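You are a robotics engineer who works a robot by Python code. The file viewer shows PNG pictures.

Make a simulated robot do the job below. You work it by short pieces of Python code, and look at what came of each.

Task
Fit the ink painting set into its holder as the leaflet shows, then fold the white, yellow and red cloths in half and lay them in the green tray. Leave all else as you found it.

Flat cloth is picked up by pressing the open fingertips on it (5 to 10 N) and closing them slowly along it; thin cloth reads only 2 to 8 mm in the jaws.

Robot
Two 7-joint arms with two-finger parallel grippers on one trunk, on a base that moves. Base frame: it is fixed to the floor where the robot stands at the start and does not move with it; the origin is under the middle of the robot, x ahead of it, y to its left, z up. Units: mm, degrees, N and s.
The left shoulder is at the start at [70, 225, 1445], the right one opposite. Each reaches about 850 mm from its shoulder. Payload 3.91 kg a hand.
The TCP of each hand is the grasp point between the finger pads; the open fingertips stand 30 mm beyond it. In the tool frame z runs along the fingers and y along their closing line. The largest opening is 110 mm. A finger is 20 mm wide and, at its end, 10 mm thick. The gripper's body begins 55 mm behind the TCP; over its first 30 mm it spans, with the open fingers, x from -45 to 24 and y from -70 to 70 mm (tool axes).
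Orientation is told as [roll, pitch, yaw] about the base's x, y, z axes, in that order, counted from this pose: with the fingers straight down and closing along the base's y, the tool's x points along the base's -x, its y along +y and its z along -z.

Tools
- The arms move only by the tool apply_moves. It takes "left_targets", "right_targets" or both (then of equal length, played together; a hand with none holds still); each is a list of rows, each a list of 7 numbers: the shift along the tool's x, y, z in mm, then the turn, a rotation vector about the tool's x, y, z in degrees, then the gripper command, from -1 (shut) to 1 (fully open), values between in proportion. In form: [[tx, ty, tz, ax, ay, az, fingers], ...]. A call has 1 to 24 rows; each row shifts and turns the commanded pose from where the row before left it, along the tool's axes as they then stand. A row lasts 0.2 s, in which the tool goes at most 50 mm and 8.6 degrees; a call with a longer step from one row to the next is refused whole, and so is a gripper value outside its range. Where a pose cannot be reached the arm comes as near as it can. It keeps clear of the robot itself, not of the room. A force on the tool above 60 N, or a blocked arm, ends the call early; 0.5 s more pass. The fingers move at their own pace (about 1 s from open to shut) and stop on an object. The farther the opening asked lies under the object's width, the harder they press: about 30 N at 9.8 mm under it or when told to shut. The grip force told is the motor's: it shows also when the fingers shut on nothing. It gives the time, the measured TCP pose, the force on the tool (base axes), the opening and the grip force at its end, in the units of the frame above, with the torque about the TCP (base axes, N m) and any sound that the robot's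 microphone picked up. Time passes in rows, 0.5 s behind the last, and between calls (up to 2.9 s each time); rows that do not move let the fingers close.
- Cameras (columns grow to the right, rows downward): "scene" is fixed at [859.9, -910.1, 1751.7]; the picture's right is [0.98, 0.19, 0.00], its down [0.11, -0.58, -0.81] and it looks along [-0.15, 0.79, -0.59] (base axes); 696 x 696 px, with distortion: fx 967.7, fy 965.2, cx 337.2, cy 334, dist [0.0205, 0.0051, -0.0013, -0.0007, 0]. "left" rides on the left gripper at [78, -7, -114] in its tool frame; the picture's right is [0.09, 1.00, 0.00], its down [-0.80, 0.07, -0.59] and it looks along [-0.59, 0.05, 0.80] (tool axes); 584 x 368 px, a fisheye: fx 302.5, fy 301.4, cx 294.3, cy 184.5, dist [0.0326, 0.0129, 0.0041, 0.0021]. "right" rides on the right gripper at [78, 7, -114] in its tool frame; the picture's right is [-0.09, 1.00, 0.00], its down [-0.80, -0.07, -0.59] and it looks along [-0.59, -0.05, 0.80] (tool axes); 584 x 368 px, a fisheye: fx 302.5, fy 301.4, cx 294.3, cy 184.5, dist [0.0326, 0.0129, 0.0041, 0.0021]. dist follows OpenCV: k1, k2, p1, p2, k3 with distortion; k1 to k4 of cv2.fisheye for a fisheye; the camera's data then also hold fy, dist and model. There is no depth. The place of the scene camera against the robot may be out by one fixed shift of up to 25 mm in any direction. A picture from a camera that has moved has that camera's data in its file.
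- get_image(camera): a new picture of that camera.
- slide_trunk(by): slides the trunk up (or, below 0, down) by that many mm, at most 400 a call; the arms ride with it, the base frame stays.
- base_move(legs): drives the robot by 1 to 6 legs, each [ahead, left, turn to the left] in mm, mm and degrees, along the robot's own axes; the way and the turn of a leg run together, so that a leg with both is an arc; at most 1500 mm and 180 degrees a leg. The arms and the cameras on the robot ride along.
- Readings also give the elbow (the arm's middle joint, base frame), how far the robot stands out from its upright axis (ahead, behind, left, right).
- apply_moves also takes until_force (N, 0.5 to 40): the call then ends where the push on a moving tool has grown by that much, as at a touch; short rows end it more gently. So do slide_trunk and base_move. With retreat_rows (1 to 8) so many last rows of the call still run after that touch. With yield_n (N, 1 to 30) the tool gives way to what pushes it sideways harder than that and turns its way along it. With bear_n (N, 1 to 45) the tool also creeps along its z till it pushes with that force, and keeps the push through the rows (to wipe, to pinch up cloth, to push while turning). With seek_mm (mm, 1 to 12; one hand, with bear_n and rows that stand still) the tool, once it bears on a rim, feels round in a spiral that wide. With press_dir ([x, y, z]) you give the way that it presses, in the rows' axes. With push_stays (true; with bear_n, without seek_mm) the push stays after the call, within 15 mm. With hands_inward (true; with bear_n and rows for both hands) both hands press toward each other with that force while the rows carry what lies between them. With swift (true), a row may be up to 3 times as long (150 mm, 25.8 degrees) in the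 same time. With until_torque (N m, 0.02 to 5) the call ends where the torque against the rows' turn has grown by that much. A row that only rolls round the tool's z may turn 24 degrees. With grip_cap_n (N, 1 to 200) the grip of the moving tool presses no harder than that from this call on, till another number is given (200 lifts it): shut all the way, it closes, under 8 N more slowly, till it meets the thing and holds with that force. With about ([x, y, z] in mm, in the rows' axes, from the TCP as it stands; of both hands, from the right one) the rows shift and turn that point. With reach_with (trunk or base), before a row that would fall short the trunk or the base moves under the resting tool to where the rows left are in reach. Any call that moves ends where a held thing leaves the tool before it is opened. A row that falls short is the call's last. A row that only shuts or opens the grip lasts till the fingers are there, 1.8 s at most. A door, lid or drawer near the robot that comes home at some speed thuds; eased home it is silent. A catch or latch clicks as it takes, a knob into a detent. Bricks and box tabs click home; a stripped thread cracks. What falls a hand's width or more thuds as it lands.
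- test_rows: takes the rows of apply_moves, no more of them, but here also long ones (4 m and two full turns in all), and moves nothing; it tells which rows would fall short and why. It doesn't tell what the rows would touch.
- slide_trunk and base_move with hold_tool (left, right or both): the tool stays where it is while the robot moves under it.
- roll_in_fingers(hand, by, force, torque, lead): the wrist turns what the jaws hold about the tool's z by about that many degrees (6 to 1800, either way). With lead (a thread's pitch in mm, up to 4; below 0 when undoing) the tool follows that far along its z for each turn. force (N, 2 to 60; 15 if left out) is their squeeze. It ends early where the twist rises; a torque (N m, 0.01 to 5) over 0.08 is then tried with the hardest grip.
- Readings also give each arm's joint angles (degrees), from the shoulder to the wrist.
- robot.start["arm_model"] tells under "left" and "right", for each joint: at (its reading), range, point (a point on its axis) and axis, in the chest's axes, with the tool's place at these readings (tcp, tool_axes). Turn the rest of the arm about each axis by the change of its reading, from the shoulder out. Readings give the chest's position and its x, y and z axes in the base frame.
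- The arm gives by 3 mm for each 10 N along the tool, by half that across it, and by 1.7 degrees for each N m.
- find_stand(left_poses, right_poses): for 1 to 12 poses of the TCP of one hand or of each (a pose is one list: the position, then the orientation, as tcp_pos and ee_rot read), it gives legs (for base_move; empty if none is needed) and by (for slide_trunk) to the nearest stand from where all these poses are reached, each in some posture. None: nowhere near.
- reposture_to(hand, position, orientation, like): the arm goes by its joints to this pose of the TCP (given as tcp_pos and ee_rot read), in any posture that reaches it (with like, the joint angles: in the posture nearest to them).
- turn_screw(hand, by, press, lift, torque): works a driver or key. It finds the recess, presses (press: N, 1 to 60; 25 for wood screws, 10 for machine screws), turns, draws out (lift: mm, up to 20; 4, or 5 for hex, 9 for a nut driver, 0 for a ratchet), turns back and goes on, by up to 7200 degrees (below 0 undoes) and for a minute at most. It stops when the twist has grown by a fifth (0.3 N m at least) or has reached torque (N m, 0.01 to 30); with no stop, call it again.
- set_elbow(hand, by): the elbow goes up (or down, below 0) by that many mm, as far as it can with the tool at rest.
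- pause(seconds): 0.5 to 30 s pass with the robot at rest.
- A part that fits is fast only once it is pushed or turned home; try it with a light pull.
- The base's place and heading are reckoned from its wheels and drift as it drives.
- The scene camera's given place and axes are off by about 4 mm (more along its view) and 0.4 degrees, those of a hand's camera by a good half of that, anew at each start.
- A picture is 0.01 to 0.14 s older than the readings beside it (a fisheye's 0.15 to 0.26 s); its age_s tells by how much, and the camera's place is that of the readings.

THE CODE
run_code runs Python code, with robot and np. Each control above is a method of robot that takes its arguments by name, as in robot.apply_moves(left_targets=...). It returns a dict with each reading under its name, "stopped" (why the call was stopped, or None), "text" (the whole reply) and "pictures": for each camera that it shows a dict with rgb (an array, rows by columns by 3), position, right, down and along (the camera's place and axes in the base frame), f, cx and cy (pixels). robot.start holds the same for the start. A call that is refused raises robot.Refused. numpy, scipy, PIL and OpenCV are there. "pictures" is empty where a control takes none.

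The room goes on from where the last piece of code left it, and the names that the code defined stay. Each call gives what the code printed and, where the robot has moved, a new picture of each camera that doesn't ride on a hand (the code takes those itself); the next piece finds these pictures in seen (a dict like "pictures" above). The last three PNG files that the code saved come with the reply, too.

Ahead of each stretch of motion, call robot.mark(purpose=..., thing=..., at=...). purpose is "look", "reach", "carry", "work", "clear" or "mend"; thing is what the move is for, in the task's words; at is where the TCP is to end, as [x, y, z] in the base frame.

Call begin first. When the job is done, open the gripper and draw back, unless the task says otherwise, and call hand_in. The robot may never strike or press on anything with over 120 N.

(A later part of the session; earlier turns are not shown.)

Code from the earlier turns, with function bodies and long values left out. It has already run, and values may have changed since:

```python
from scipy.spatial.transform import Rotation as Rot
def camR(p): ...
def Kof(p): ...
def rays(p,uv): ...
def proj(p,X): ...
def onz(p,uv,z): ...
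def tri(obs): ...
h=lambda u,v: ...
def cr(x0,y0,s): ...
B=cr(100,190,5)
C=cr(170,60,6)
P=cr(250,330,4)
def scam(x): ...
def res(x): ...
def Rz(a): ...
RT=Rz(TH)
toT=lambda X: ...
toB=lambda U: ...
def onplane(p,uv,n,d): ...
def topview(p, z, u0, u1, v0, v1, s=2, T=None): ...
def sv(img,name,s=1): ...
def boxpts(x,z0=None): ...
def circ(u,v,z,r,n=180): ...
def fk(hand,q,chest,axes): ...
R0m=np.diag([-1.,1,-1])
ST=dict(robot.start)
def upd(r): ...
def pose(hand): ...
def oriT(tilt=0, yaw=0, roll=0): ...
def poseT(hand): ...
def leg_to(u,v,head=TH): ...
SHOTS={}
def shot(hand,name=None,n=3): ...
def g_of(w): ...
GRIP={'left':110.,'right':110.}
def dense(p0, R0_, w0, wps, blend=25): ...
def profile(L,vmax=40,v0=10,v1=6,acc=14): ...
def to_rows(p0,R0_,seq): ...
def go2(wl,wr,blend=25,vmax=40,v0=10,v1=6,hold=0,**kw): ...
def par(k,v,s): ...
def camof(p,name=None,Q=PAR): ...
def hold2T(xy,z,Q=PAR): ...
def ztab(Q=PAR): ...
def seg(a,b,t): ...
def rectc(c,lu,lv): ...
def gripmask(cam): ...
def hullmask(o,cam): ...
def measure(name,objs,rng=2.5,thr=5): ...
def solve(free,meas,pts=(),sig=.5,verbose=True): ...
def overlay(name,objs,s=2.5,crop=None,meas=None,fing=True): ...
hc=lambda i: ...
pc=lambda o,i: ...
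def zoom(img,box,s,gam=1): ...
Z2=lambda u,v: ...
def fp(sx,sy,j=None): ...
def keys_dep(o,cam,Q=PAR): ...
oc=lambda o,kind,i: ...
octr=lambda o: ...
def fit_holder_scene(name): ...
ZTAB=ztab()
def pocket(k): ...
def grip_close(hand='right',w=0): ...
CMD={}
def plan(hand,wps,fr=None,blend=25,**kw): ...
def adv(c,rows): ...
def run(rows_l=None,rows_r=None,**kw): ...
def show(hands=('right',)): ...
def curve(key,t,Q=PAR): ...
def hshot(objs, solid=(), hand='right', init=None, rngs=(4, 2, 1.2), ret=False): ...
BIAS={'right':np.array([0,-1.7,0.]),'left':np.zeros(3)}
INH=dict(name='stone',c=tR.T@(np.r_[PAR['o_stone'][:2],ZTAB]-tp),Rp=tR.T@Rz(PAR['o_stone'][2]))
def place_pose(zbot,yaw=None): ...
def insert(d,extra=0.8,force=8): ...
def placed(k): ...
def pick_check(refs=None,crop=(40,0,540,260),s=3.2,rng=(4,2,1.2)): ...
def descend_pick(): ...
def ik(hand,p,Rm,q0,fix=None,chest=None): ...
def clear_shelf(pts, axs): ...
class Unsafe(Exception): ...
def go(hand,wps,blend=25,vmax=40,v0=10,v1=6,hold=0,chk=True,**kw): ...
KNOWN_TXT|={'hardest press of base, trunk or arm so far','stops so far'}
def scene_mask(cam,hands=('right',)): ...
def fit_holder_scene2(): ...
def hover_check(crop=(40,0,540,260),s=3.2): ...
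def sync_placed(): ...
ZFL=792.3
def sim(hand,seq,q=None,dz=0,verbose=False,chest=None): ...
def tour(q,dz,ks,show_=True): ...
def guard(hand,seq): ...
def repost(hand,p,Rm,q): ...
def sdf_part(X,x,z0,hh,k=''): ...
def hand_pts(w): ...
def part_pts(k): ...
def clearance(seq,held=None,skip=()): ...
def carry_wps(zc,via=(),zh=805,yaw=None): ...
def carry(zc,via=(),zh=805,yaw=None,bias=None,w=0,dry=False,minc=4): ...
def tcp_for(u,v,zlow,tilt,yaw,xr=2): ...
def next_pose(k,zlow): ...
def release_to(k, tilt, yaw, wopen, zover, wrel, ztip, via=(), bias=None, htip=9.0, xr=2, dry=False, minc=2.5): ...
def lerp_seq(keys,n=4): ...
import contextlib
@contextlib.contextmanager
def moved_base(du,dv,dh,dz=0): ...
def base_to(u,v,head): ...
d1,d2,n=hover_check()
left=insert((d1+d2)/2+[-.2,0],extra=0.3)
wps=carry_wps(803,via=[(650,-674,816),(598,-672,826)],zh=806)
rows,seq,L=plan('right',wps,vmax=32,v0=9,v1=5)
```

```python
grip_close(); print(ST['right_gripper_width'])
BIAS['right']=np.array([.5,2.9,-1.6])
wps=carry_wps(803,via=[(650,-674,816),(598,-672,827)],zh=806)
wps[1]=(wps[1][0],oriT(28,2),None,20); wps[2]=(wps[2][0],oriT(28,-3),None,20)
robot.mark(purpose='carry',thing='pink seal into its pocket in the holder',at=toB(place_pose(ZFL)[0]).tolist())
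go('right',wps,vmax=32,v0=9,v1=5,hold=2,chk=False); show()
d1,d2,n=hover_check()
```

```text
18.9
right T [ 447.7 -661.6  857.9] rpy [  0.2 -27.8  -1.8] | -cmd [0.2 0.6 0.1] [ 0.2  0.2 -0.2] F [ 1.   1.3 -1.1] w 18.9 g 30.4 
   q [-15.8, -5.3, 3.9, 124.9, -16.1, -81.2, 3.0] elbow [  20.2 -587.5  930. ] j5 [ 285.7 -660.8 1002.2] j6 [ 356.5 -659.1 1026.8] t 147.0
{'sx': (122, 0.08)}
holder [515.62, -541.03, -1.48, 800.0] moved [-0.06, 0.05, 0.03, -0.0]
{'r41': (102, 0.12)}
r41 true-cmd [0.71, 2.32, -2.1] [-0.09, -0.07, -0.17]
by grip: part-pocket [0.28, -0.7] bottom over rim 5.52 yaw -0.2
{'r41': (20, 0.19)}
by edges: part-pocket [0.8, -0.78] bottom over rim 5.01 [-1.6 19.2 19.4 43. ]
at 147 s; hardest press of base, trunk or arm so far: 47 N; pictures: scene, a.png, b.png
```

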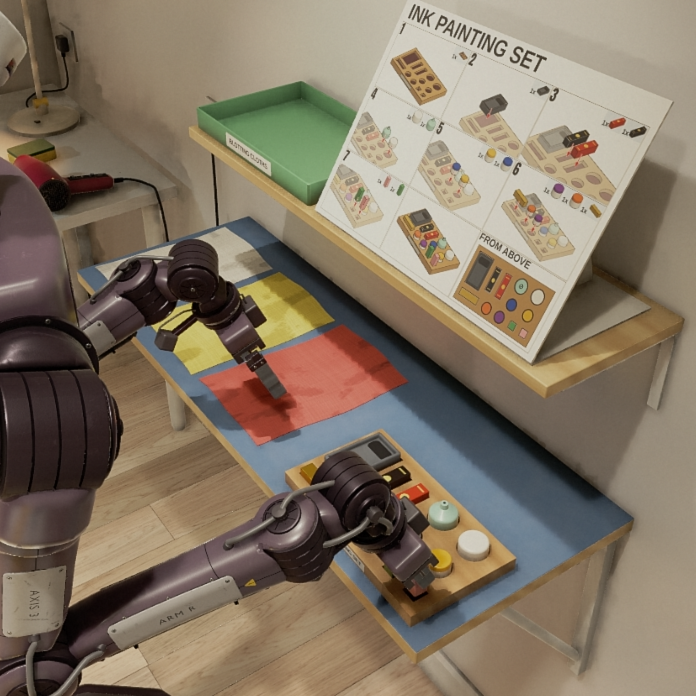

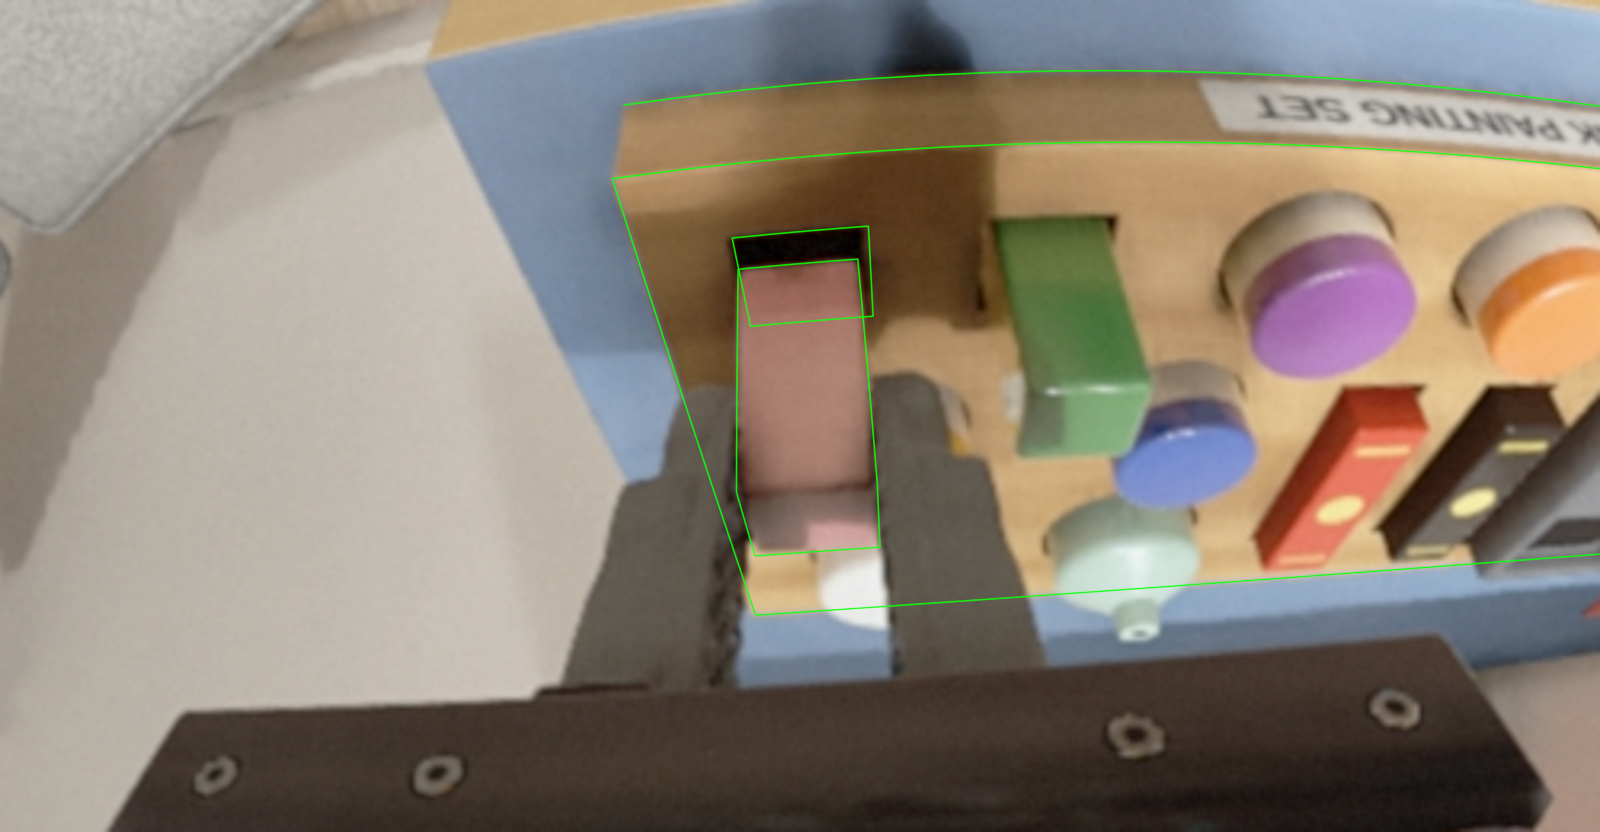

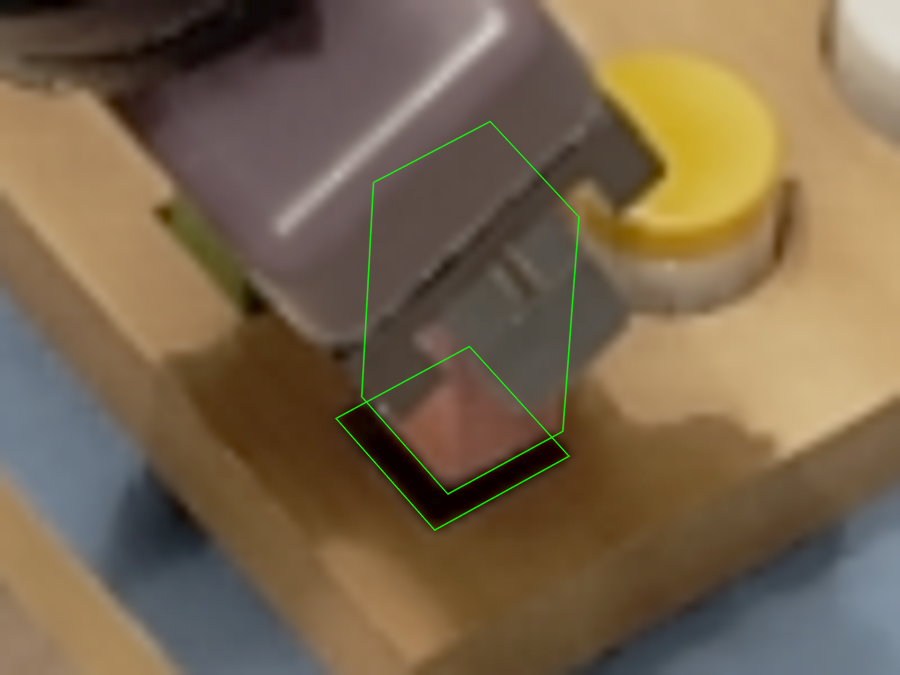

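```python
left=insert((d1+2*d2)/3+[-.2,-.2],extra=0.5)
```

```text
right T [ 447.2 -661.4  845. ] rpy [  0.2 -27.9  -1.9] | -cmd [0.5 0.2 0.9] [ 0.1  0.1 -0.3] F [ 0.8 -1.3  1.6] w 18.9 g 30.2 
   q [-16.7, -4.1, 3.4, 123.5, -15.6, -78.7, 3.7] elbow [  14.5 -593.   930. ] j5 [ 283.8 -661.2  992.4] j6 [ 355.6 -658.8 1014. ] t 148.2
bottom over pocket floor 0.42
at 148 s; hardest press of base, trunk or arm so far: 47 N; pictures: scene
```

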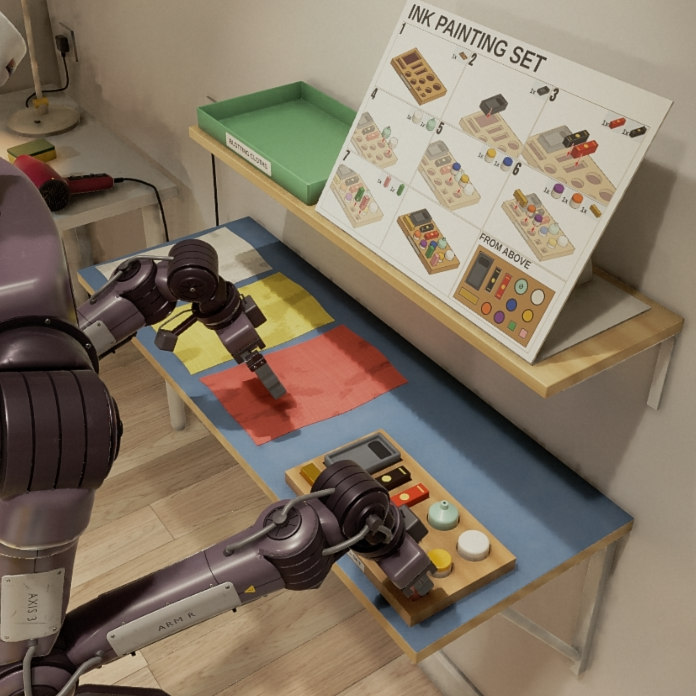

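```python
cs=camof(SHOTS['s0']); ZC=ZTAB+1
CL=dict(red=toT(onz(cs,[B(496,945),B(790,1279),B(1542,960),B(1212,670)],ZC)),yellow=toT(onz(cs,[B(215,641),B(459,924),B(1175,654),B(897,409)],ZC)))
wh=toT(onz(cs,[B(182,624),B(863,394),B(627,184)],ZC)); CL['white']=np.vstack([wh[0]+wh[2]-wh[1],wh])
for k,v in CL.items(): print(k,v[:,:2].round(1).tolist(),'centre',v.mean(0))
ZSH=1108.5
print('shelf',toT(onz(cs,[P(1187,228),C(113,403)],ZSH)))
tf=toT(onz(cs,[C(835,877),C(168,403)],ZSH)); print('tray foot',tf)
t2=toT(onplane(cs,C(833,750),RT[:,0],tf[0,0]))[0]; print('rim',t2,toT(onz(cs,[C(163,287),C(787,125)],t2[2])))
print('floor corner',toT(onplane(cs,C(790,232),RT[:,0],toT(onz(cs,C(787,125),t2[2]))[0,0])))
print('leaflet',toT(onz(cs,[C(873,903),P(1128,140)],ZSH)))
def oriC(hand,tilt=0,yaw=0):
    return Rz(yaw)@Rot.from_euler('y',-tilt,degrees=True).as_matrix()@Rz(-90 if hand=='left' else 90)@R0m
def poseC(hand,u,v,z,tilt,yaw=0,half=76):
    Rm=oriC(hand,tilt,yaw); tip=np.array([u,v,z])+Rz(yaw)@[0,half*(1 if hand=='left' else -1),0]
    return tip-Rm@[0,0,30],Rm
def sd_box(X,lo,hi):
    d=np.maximum(np.array(lo)-X,X-np.array(hi)); return np.linalg.norm(np.maximum(d,0),axis=1)+np.minimum(d.max(1),0)
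def room(X):
    lf=np.stack([(X[:,0]-580)*.872-(X[:,2]-1108)*.49,X[:,1],(X[:,0]-580)*.49+(X[:,2]-1108)*.872],1)
    return dict(shelf=sd_box(X,[564,-720,1092],[783,86,1109]),trayF=sd_box(X,[578,-248,1108],[583,77,1142]),trayL=sd_box(X,[578,72,1108],[780,77,1142]),trayR=sd_box(X,[578,-248,1108],[780,-243,1142]),trayB=sd_box(X,[774,-248,1108],[780,77,1142]),
      leaflet=sd_box(lf,[-2,-685,0],[60,-260,304]),wall=783-X[:,0],set=sd_box(X,[430,-692,780],[602,-390,838]))
def arm_cloud(hand,q,w=30):
    pts,axs,tcp,Rt=fk(hand,q,ST['chest position'],ST['chest axes']); pts=toT(pts); axs=toT(axs); X=[];Rr=[]
    for a,b,r in ((pts[1],pts[3],52),(pts[3],pts[4],42)):
        X+=list(seg(a,b,np.linspace(0,1,10))); Rr+=[r]*10
    for i,hl,r in ((4,41,36),(5,34,34),(6,22,42)):
        e1=np.cross(axs[i],[1,.1,.03]); e1/=np.linalg.norm(e1); e2=np.cross(axs[i],e1)
        for s_ in (-1,0,1):
            for a in np.linspace(0,6.28,12,endpoint=False): X.append(pts[i]+s_*hl*axs[i]+r*(np.cos(a)*e1+np.sin(a)*e2)); Rr.append(0)
    return np.array(X),np.array(Rr)
def hand_cloud(p,Rm,w):
    H_=np.vstack([hand_pts(w),[[x,y,z] for x in (-26,26) for y in np.linspace(-66,66,7) for z in (-80,-108)],[[x,s_*(w/2+18),z] for x in (-10,10) for s_ in (-1,1) for z in np.linspace(-50,12,9)]])
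    return p+H_@Rm.T
from scipy.spatial.distance import cdist
def sim2(seqs,qs=None,verbose=False):
    qs=dict(qs or {hd:ST[hd+'_joint angles'] for hd in seqs}); worst={}; Qs={hd:[] for hd in seqs}; body=1e9; err=0
    for i in range(len(seqs['left'])):
        cl={}
        for hd in seqs:
            s_=seqs[hd][i]; o,qs[hd]=sim(hd,[s_],q=qs[hd]); Qs[hd].append(qs[hd]); body=min(body,o['body']); err=max(err,o['err'])
            X,Rr=arm_cloud(hd,qs[hd]); Hc=hand_cloud(s_[0],s_[1],s_[2] if len(s_)>2 else 20); X=np.vstack([X,Hc]); Rr=np.r_[Rr,np.zeros(len(Hc))]; cl[hd]=(X,Rr)
            for k,d in room(X).items():
                m=(d-Rr).min()
                if m<worst.get(k,(1e9,))[0]: worst[k]=(round(m),hd[0],i)
        m=(cdist(cl['left'][0],cl['right'][0])-cl['left'][1][:,None]-cl['right'][1][None]).min()
        if m<worst.get('arms',(1e9,))[0]: worst['arms']=(round(m),'',i)
        if verbose: print(i,qs['left'],qs['right'])
    for hd in Qs:
        Q=np.array(Qs[hd]); print('   ',hd,{'j%d'%(i+1):(int(Q[:,i].min()),int(Q[:,i].max())) for i in range(7)})
    print('    body',body,'err',err,dict(sorted(worst.items(),key=lambda kv:kv[1][0])[:5]))
    return qs,worst,Qs
def lerpC(keys,n=4):
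    out={'left':[],'right':[]}
    for a,b in zip(keys[:-1],keys[1:]):
        for t in np.linspace(0,1,n+1)[1:]:
            v=np.array(a,float)+(np.array(b)-np.array(a))*t
            for hd in out: out[hd].append(poseC(hd,*v))
    return out
@contextlib.contextmanager
def stand(u,v,z):
    c0,a0=ST['chest position'],ST['chest axes']
    ST['chest position']=toB([u+4,v,z]).tolist(); ST['chest axes']=RT.T.tolist()
    try: yield
    finally: ST['chest position'],ST['chest axes']=c0,a0
for name,vb in (('white',75),('yellow',-30),('red',-135)):
    c=CL[name].mean(0); print(name)
    with stand(30,vb,1300):
        qs={hd:ik(hd,*poseC(hd,c[0],c[1],800,0),[20,5,-15,85,0,-90,-70 if hd=='left' else -70],(4,0))[0] for hd in ('left','right')}; print(qs)
        qs,_,_=sim2(lerpC([(c[0],c[1],800,0),(c[0],c[1],781,0),(c[0]-8,c[1],850,22),(560,c[1],930,38),(515,c[1],1000,42)]),qs)
    with stand(30,vb,1445):
        qs,_,_=sim2(lerpC([(515,c[1],1145,42),(520,c[1]*.6-22,1280,50),(640,-55,1290,50),(755,-55,1262,48),(755,-55,1228,45),(635,-55,1120,30)]),qs)
```

```text
red [[446.4, -117.4], [442.9, -306.9], [715.8, -313.9], [721.1, -122.1]] centre [ 581.6 -215.1  781.4]
yellow [[446.3, 90.1], [441.7, -100.9], [716.0, -106.9], [721.0, 84.4]] centre [581.3  -8.3 781.4]
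white [[446.7, 296.9], [441.3, 106.3], [716.1, 100.7], [721.5, 291.4]] centre [581.4 198.8 781.4]
shelf [[ 566.6 -719.4 1108.5]
 [ 566.9   83.9 1108.5]]
tray foot [[ 579.9 -246.8 1108.5]
 [ 578.9   75.6 1108.5]]
rim [ 579.9 -247.3 1140.9] [[ 580.2   74.7 1140.9]
 [ 776.1   77.1 1140.9]]
floor corner [[ 776.1   77.1 1109.8]]
leaflet [[ 580.3 -262.1 1108.5]
 [ 580.3 -683.2 1108.5]]
white
{'left': array([ 19.7,  -1. ,  -2.8,  72.5,   0. , -92.4, -87. ]), 'right': array([ 33. , -17.2, -24.4,  48. ,   0. , -84.8, -60.4])}
    left {'j1': (-13, 19), 'j2': (-1, 10), 'j3': (-9, -2), 'j4': (69, 133), 'j5': (0, 6), 'j6': (-91, -72), 'j7': (-87, -82)}
    right {'j1': (22, 40), 'j2': (-17, 16), 'j3': (-75, -24), 'j4': (43, 111), 'j5': (0, 22), 'j6': (-95, -80), 'j7': (-60, -36)}
    body 217 err 0 {'shelf': (29, 'r', 5), 'trayF': (51, 'r', 5), 'trayL': (51, 'r', 5), 'arms': (58, '', 15), 'wall': (130, 'r', 3)}
    left {'j1': (-6, 53), 'j2': (-6, 28), 'j3': (-51, -18), 'j4': (66, 138), 'j5': (-1, 10), 'j6': (-100, -76), 'j7': (-72, -41)}
    right {'j1': (16, 41), 'j2': (-4, 28), 'j3': (-73, -3), 'j4': (87, 132), 'j5': (22, 31), 'j6': (-103, -76), 'j7': (-110, -37)}
    body 276 err 0 {'shelf': (1, 'l', 19), 'trayF': (6, 'l', 19), 'wall': (14, 'r', 15), 'leaflet': (40, 'r', 15), 'trayL': (41, 'l', 18)}
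yellow
{'left': array([ 22.4,  -5.8, -13.7,  67.9,   0. , -91.2, -75.2]), 'right': array([ 24.7,  -8.5, -17.7,  63.9,   0. , -90. , -70.4])}
    left {'j1': (6, 22), 'j2': (-5, 33), 'j3': (-48, -13), 'j4': (64, 128), 'j5': (0, 20), 'j6': (-90, -76), 'j7': (-75, -53)}
    right {'j1': (12, 25), 'j2': (-8, 31), 'j3': (-60, -17), 'j4': (60, 124), 'j5': (0, 21), 'j6': (-89, -79), 'j7': (-70, -45)}
    body 246 err 0 {'shelf': (28, 'r', 6), 'trayF': (47, 'r', 5), 'trayL': (51, 'l', 5), 'arms': (58, '', 15), 'trayR': (125, 'r', 0)}
    left {'j1': (18, 43), 'j2': (0, 33), 'j3': (-50, -29), 'j4': (80, 135), 'j5': (9, 19), 'j6': (-101, -77), 'j7': (-70, -51)}
    right {'j1': (20, 39), 'j2': (0, 31), 'j3': (-59, -21), 'j4': (83, 134), 'j5': (14, 22), 'j6': (-102, -77), 'j7': (-82, -46)}
    body 297 err 0 {'shelf': (1, 'l', 19), 'trayF': (6, 'l', 19), 'wall': (14, 'r', 15), 'leaflet': (40, 'r', 15), 'trayL': (41, 'l', 18)}
red
{'left': array([ 28.8, -13. , -22.1,  56.1,   0. , -87.6, -64.5]), 'right': array([ 20.5,  -2.9,  -7.7,  71.3,   0. , -92.1, -81.8])}
    left {'j1': (18, 35), 'j2': (-13, 23), 'j3': (-71, -21), 'j4': (52, 117), 'j5': (0, 21), 'j6': (-93, -81), 'j7': (-64, -39)}
    right {'j1': (-4, 20), 'j2': (-2, 26), 'j3': (-26, -7), 'j4': (68, 132), 'j5': (0, 15), 'j6': (-91, -73), 'j7': (-81, -68)}
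    body 230 err 0 {'shelf': (25, 'l', 6), 'leaflet': (44, 'r', 0), 'trayF': (46, 'l', 5), 'trayR': (54, 'r', 13), 'arms': (58, '', 15)}
    left {'j1': (17, 38), 'j2': (-2, 29), 'j3': (-68, -12), 'j4': (86, 133), 'j5': (19, 27), 'j6': (-103, -76), 'j7': (-97, -40)}
    right {'j1': (3, 48), 'j2': (-2, 31), 'j3': (-47, -32), 'j4': (73, 136), 'j5': (3, 16), 'j6': (-100, -77), 'j7': (-63, -50)}
    body 287 err 0 {'shelf': (1, 'l', 19), 'trayF': (6, 'l', 19), 'wall': (14, 'r', 15), 'leaflet': (40, 'r', 15), 'trayL': (41, 'l', 18)}
at 148 s; hardest press of base, trunk or arm so far: 47 N; pictures: none, as the robot has not moved
```

```python
placed('pink'); INH.clear()
robot.mark(purpose='clear',thing='pink seal',at=toB(CMD['right'][0]+[0,0,78]).tolist())
grip_close('right',25.5)
def trunk(by,**kw):
    z0=ST['chest position'][2]; r=upd(robot.slide_trunk(by=by,**kw)); dz=ST['chest position'][2]-z0
    if 'hold_tool' not in kw:
        for hd in CMD: CMD[hd]=(CMD[hd][0]+[0,0,dz],CMD[hd][1])
    print('chest z',ST['chest position'][2],[l for l in r['text'].split('\n') if l.split(':')[0] not in KNOWN_TXT])
    if r['stopped']: raise Unsafe(r['stopped'])
trunk(78); show(('left','right'))
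shot('right','rset'); sv(SHOTS['rset']['rgb'],'a.png',2.5)
robot.mark(purpose='reach',thing='white cloth',at=toB([581,199,811]).tolist())
base_to(30,150,0)
shot('scene','s7',6); sv(zoom(SHOTS['s7']['rgb'],(270,410,540,640),6),'b.png')
```

```text
chest z 1300.9 []
left T [ 479.9 -248.8  968.2] rpy [ -0.2 -24.9 -10.1] | -cmd [ 0.5  0.3 -1.1] [-0.1  0.   0.1] F [ 0.6 -1.2  0.6] w 110.1 g 0.0 
   q [-17.3, -7.0, 6.7, 132.8, -31.3, -90.1, 20.7] elbow [  74.3 -201.7 1011. ] j5 [ 340.6 -196.5 1111.5] j6 [ 398.5 -233.7 1141.4] t 150.7
right T [ 447.1 -661.2  921.8] rpy [  0.2 -27.9  -1.9] | -cmd [ 0.4  0.4 -0.6] [ 0.1  0.1 -0.3] F [ 0.1 -0.9 -0.2] w 25.8 g 0.1 
   q [-16.7, -3.6, 3.8, 123.3, -18.5, -78.4, 6.5] elbow [  14.4 -595.8 1008. ] j5 [ 283.7 -664.4 1069.6] j6 [ 355.4 -658.3 1090.7] t 150.7
[-56.66754673417864, 544.1227140799205, 9.200000000000003] []
base [ 30.6 158.2   0. ] 0.0
left T [439.3 365.4 969. ] rpy [ -0.1 -24.9  -0.8] | -cmd [ 1.3 -7.9 -0.3] [-0.  -0.   0.2] F [ 0.3  0.6 -0.3] w 110.1 g 0.0 
   q [-17.3, -7.1, 6.7, 132.9, -31.3, -90.2, 20.6] elbow [  31.3  345.9 1011. ] j5 [ 293.3  394.1 1112.3] j6 [ 356.4  366.8 1142.3] t 154.1
right T [474.2 -46.8 922.2] rpy [  0.3 -27.9   7.5] | -cmd [ 2.5 -7.7 -0.2] [ 0.2  0.1 -0.1] F [ 0.3 -1.1  0.8] w 25.8 g 0.0 
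   q [-16.7, -3.6, 3.9, 123.4, -18.5, -78.5, 6.5] elbow [  36.4  -51.  1009. ] j5 [ 313.4  -77.1 1069.7] j6 [ 383.2  -59.6 1090.9] t 154.1
at 154 s; hardest press of base, trunk or arm so far: 47 N; pictures: scene, a.png, b.png
```

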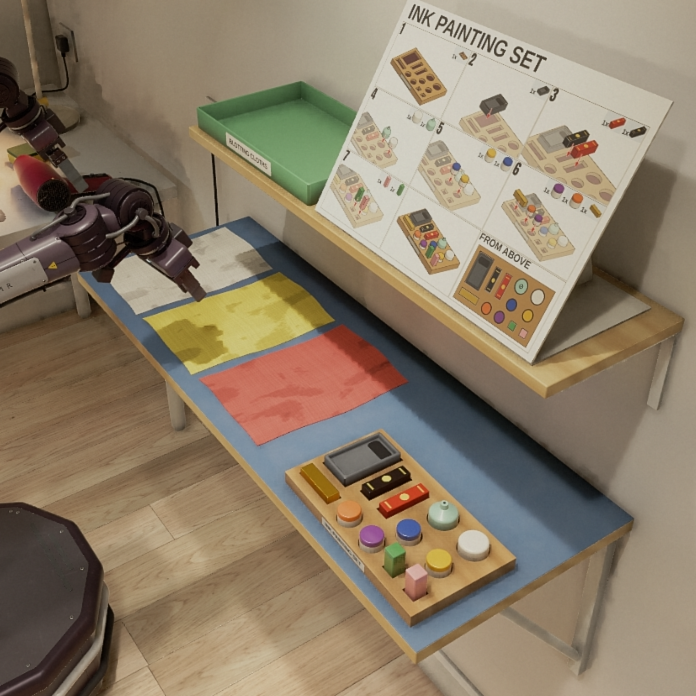

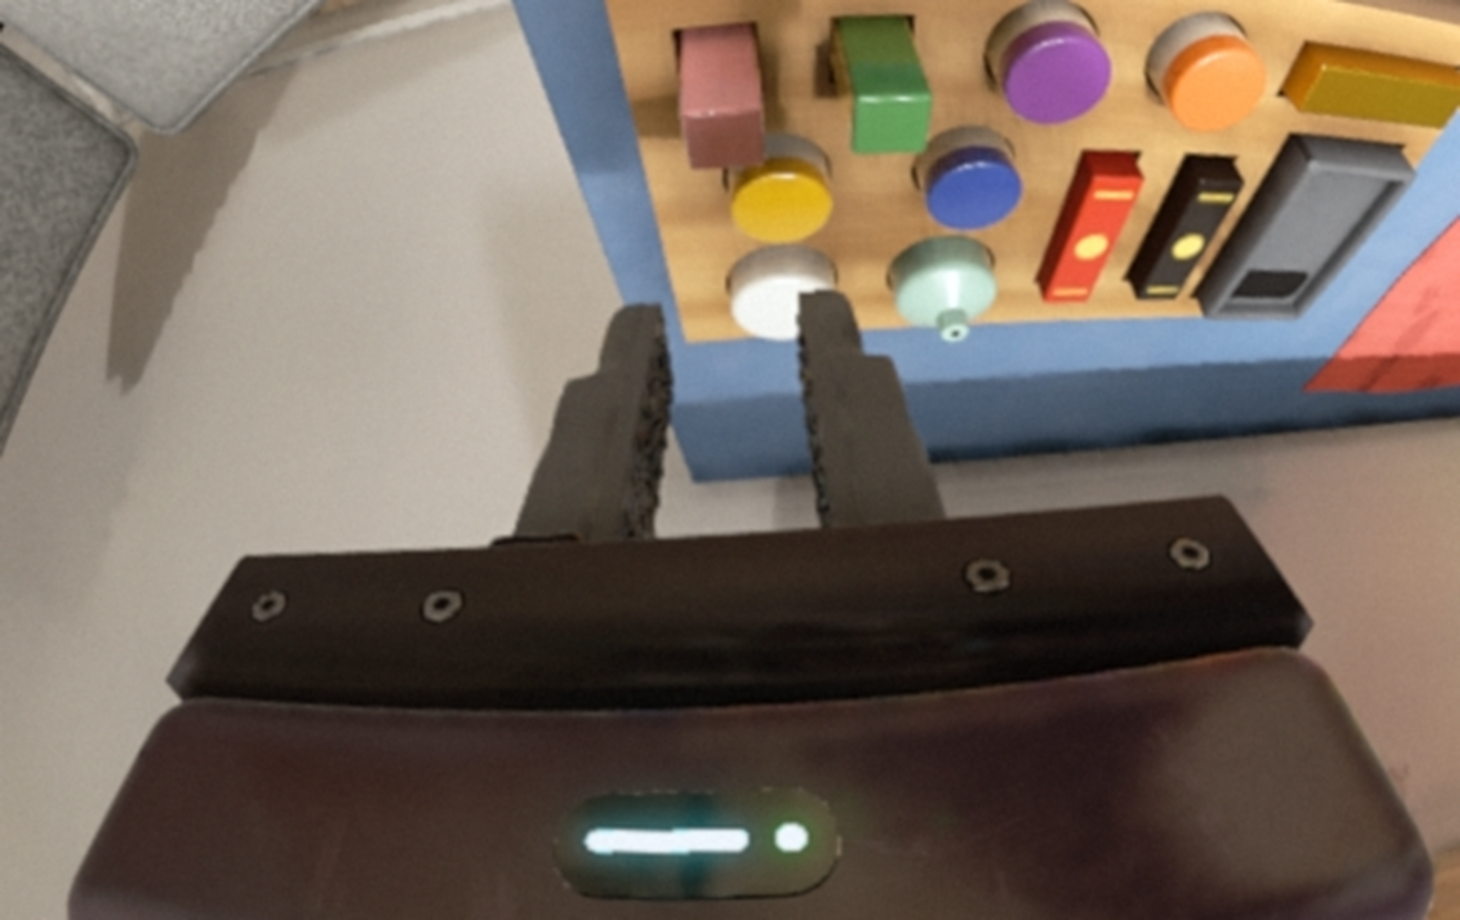

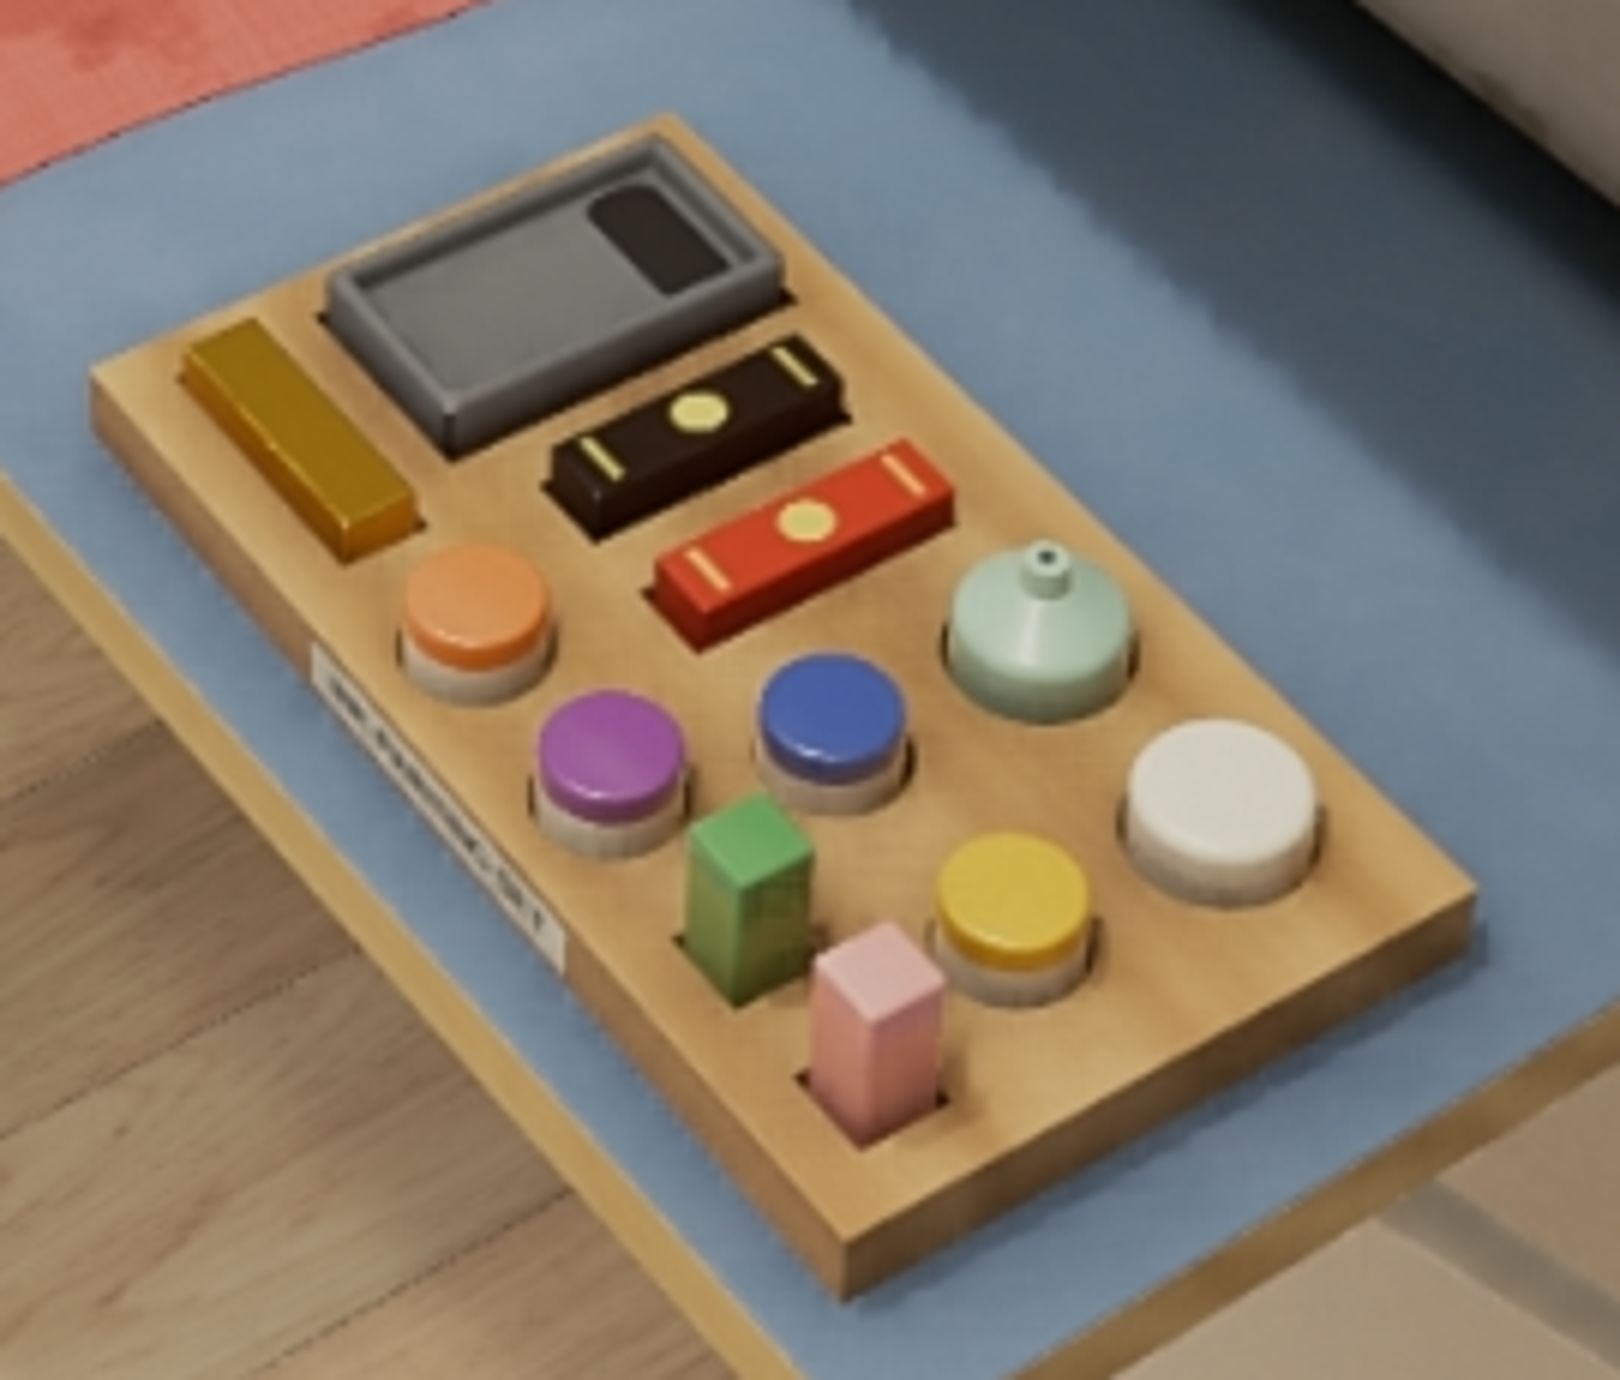

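```python
import inspect
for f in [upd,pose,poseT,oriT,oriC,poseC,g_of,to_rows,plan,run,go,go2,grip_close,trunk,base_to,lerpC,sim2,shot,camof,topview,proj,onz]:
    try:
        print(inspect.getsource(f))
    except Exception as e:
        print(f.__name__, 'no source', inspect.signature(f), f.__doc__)
print(CMD, GRIP, BIAS)
print(CL)
```

```text
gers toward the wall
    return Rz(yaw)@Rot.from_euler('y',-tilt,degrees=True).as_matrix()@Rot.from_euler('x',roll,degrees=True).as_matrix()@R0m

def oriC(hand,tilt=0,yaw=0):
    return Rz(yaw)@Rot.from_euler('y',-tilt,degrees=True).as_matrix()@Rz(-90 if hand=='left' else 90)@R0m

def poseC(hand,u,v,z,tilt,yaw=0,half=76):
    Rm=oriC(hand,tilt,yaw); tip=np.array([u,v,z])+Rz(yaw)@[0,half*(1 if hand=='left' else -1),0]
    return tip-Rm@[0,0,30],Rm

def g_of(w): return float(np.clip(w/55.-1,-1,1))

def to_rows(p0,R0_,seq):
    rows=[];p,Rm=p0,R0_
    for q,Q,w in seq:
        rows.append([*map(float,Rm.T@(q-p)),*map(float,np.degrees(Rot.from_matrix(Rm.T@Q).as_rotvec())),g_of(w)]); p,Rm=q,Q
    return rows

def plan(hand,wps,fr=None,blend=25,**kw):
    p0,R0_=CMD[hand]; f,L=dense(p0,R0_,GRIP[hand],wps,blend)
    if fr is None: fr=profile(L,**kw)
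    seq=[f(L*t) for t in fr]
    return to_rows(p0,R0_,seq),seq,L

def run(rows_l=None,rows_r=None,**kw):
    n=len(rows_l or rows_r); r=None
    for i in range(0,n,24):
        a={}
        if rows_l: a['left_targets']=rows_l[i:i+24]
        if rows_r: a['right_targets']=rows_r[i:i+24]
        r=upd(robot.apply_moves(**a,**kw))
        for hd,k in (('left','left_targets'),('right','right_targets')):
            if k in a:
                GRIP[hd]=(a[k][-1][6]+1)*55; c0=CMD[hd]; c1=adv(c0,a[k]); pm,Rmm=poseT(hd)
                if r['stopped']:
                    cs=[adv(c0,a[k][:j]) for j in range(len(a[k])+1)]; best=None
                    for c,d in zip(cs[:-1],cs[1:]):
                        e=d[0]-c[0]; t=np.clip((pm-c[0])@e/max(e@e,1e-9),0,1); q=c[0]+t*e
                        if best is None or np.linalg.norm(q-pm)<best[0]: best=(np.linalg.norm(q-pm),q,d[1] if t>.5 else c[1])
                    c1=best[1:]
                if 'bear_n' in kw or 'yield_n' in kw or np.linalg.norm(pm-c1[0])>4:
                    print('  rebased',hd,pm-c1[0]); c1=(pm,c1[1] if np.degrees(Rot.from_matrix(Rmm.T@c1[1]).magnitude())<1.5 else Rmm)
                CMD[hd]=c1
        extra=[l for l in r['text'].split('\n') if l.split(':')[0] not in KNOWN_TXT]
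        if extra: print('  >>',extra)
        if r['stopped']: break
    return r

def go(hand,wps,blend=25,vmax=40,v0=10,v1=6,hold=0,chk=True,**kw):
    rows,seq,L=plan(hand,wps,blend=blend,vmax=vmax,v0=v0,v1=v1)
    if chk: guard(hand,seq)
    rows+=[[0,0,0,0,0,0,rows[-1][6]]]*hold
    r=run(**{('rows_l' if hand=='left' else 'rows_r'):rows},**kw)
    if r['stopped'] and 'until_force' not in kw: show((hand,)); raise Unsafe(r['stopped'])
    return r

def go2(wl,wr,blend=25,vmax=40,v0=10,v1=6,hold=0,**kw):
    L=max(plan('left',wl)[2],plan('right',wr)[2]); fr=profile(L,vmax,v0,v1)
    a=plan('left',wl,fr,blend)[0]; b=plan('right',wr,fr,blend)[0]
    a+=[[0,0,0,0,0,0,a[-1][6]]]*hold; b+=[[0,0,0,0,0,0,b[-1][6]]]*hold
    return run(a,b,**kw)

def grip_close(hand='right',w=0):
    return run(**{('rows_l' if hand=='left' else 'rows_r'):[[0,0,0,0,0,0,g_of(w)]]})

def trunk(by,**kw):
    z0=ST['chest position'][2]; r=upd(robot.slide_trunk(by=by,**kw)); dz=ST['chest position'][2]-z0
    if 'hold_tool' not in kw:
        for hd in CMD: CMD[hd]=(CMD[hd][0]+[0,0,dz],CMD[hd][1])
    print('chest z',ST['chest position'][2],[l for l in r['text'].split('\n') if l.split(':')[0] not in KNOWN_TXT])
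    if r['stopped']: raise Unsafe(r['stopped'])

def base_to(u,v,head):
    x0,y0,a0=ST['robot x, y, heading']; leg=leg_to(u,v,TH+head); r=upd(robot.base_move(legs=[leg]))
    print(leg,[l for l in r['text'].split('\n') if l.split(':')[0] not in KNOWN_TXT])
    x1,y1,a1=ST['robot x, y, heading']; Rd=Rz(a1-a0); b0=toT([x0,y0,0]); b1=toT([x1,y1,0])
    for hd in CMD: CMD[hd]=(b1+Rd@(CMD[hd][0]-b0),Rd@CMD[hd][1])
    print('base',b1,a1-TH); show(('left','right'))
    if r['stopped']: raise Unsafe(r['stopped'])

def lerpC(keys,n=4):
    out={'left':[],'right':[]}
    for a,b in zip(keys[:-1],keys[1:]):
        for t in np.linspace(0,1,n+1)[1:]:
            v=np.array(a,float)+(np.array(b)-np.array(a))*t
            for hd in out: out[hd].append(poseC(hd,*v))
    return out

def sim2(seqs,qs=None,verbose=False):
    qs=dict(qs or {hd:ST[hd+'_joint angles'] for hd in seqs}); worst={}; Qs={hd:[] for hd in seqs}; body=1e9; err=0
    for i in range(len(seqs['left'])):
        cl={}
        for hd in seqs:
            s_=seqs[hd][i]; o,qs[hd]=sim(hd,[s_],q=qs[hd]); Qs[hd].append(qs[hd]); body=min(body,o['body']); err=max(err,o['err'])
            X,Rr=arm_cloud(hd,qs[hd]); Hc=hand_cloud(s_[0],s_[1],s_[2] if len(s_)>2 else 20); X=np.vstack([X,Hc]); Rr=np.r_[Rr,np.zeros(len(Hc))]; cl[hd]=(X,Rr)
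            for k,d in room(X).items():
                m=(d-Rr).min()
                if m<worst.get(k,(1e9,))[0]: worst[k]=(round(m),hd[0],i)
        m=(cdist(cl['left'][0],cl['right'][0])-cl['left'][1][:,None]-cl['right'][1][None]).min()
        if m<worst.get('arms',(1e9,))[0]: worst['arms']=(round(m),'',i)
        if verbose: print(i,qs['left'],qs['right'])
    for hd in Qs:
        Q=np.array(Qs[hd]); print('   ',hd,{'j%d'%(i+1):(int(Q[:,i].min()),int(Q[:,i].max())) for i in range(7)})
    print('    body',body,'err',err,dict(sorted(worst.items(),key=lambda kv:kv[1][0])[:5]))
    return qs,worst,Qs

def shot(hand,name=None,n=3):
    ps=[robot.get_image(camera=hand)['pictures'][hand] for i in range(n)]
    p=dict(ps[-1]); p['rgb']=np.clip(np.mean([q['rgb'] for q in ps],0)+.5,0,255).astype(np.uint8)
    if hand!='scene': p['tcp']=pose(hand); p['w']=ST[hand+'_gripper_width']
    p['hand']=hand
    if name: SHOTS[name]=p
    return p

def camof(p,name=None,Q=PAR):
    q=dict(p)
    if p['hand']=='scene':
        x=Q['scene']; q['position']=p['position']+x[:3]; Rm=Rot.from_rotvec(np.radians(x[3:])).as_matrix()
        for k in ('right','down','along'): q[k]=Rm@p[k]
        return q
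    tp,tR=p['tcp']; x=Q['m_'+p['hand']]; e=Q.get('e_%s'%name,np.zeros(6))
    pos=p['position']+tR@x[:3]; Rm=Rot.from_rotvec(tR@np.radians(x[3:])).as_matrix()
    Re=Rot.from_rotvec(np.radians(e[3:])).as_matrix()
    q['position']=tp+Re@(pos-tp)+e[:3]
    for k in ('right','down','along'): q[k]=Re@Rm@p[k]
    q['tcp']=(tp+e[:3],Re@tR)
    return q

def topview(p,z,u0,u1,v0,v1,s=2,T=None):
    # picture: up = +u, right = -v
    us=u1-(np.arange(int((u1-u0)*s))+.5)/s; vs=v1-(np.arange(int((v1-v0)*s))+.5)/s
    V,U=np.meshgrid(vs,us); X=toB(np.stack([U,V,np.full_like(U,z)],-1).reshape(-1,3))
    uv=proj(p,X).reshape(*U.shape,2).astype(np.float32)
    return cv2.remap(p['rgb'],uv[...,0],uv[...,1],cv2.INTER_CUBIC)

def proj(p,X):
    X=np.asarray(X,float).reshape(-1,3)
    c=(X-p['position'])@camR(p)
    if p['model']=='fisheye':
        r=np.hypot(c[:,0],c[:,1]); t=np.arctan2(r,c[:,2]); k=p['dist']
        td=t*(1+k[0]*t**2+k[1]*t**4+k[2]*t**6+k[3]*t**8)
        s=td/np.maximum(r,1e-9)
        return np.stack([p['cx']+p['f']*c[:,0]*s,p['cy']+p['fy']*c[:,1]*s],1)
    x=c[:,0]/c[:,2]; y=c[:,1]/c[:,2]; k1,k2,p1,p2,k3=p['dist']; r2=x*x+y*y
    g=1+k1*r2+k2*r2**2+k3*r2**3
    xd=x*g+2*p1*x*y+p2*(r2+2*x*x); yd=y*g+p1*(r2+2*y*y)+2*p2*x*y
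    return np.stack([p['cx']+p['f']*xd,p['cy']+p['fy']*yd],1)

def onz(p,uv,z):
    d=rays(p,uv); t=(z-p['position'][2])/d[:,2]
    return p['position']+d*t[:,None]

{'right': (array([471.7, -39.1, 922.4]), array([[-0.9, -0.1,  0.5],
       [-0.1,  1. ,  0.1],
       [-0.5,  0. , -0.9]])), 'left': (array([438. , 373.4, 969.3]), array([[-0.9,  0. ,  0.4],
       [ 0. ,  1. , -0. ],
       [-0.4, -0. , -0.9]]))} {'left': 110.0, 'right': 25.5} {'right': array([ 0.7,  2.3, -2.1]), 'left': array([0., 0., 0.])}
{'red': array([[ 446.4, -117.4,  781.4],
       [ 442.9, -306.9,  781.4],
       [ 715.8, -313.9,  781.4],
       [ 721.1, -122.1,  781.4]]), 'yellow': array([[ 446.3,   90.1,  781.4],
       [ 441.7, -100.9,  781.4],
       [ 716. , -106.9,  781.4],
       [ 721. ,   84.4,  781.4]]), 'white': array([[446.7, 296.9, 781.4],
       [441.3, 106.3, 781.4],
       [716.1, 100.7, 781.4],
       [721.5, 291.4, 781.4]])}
at 154 s; hardest press of base, trunk or arm so far: 47 N; pictures: none, as the robot has not moved
```

```python
for hd in CMD: CMD[hd]=(poseT(hd)[0],CMD[hd][1])
s=shot('scene','c0'); l=shot('left','cl0'); r=shot('right','cr0')
sv(s['rgb'],'c0',1.5); sv(l['rgb'],'cl0',2); sv(r['rgb'],'cr0',2)
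show(('left','right'))
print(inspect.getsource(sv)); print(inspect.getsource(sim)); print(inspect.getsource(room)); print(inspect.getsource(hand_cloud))
```

```text
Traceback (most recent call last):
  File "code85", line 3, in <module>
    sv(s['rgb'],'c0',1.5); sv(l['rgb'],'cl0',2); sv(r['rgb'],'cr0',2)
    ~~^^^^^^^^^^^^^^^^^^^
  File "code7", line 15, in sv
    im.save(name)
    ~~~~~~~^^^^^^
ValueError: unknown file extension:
at 154 s; hardest press of base, trunk or arm so far: 47 N; pictures: none, as the robot has not moved
```

```python
sv(s['rgb'],'c0.png',1.5); sv(l['rgb'],'cl0.png',2); sv(r['rgb'],'cr0.png',2)
show(('left','right'))
```

```text
left T [439.3 365.4 969. ] rpy [ -0.1 -24.9  -0.8] | -cmd [0. 0. 0.] [-0.  -0.   0.2] F [ 0.3  0.6 -0.3] w 110.1 g 0.0 
   q [-17.3, -7.1, 6.7, 132.9, -31.3, -90.2, 20.6] elbow [  31.3  345.9 1011. ] j5 [ 293.3  394.1 1112.3] j6 [ 356.4  366.8 1142.3] t 154.1
right T [474.2 -46.8 922.2] rpy [  0.3 -27.9   7.5] | -cmd [0. 0. 0.] [ 0.2  0.1 -0.1] F [ 0.3 -1.1  0.8] w 25.8 g 0.0 
   q [-16.7, -3.6, 3.9, 123.4, -18.5, -78.5, 6.5] elbow [  36.4  -51.  1009. ] j5 [ 313.4  -77.1 1069.7] j6 [ 383.2  -59.6 1090.9] t 154.1
at 154 s; hardest press of base, trunk or arm so far: 47 N; pictures: c0.png, cl0.png, cr0.png
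```

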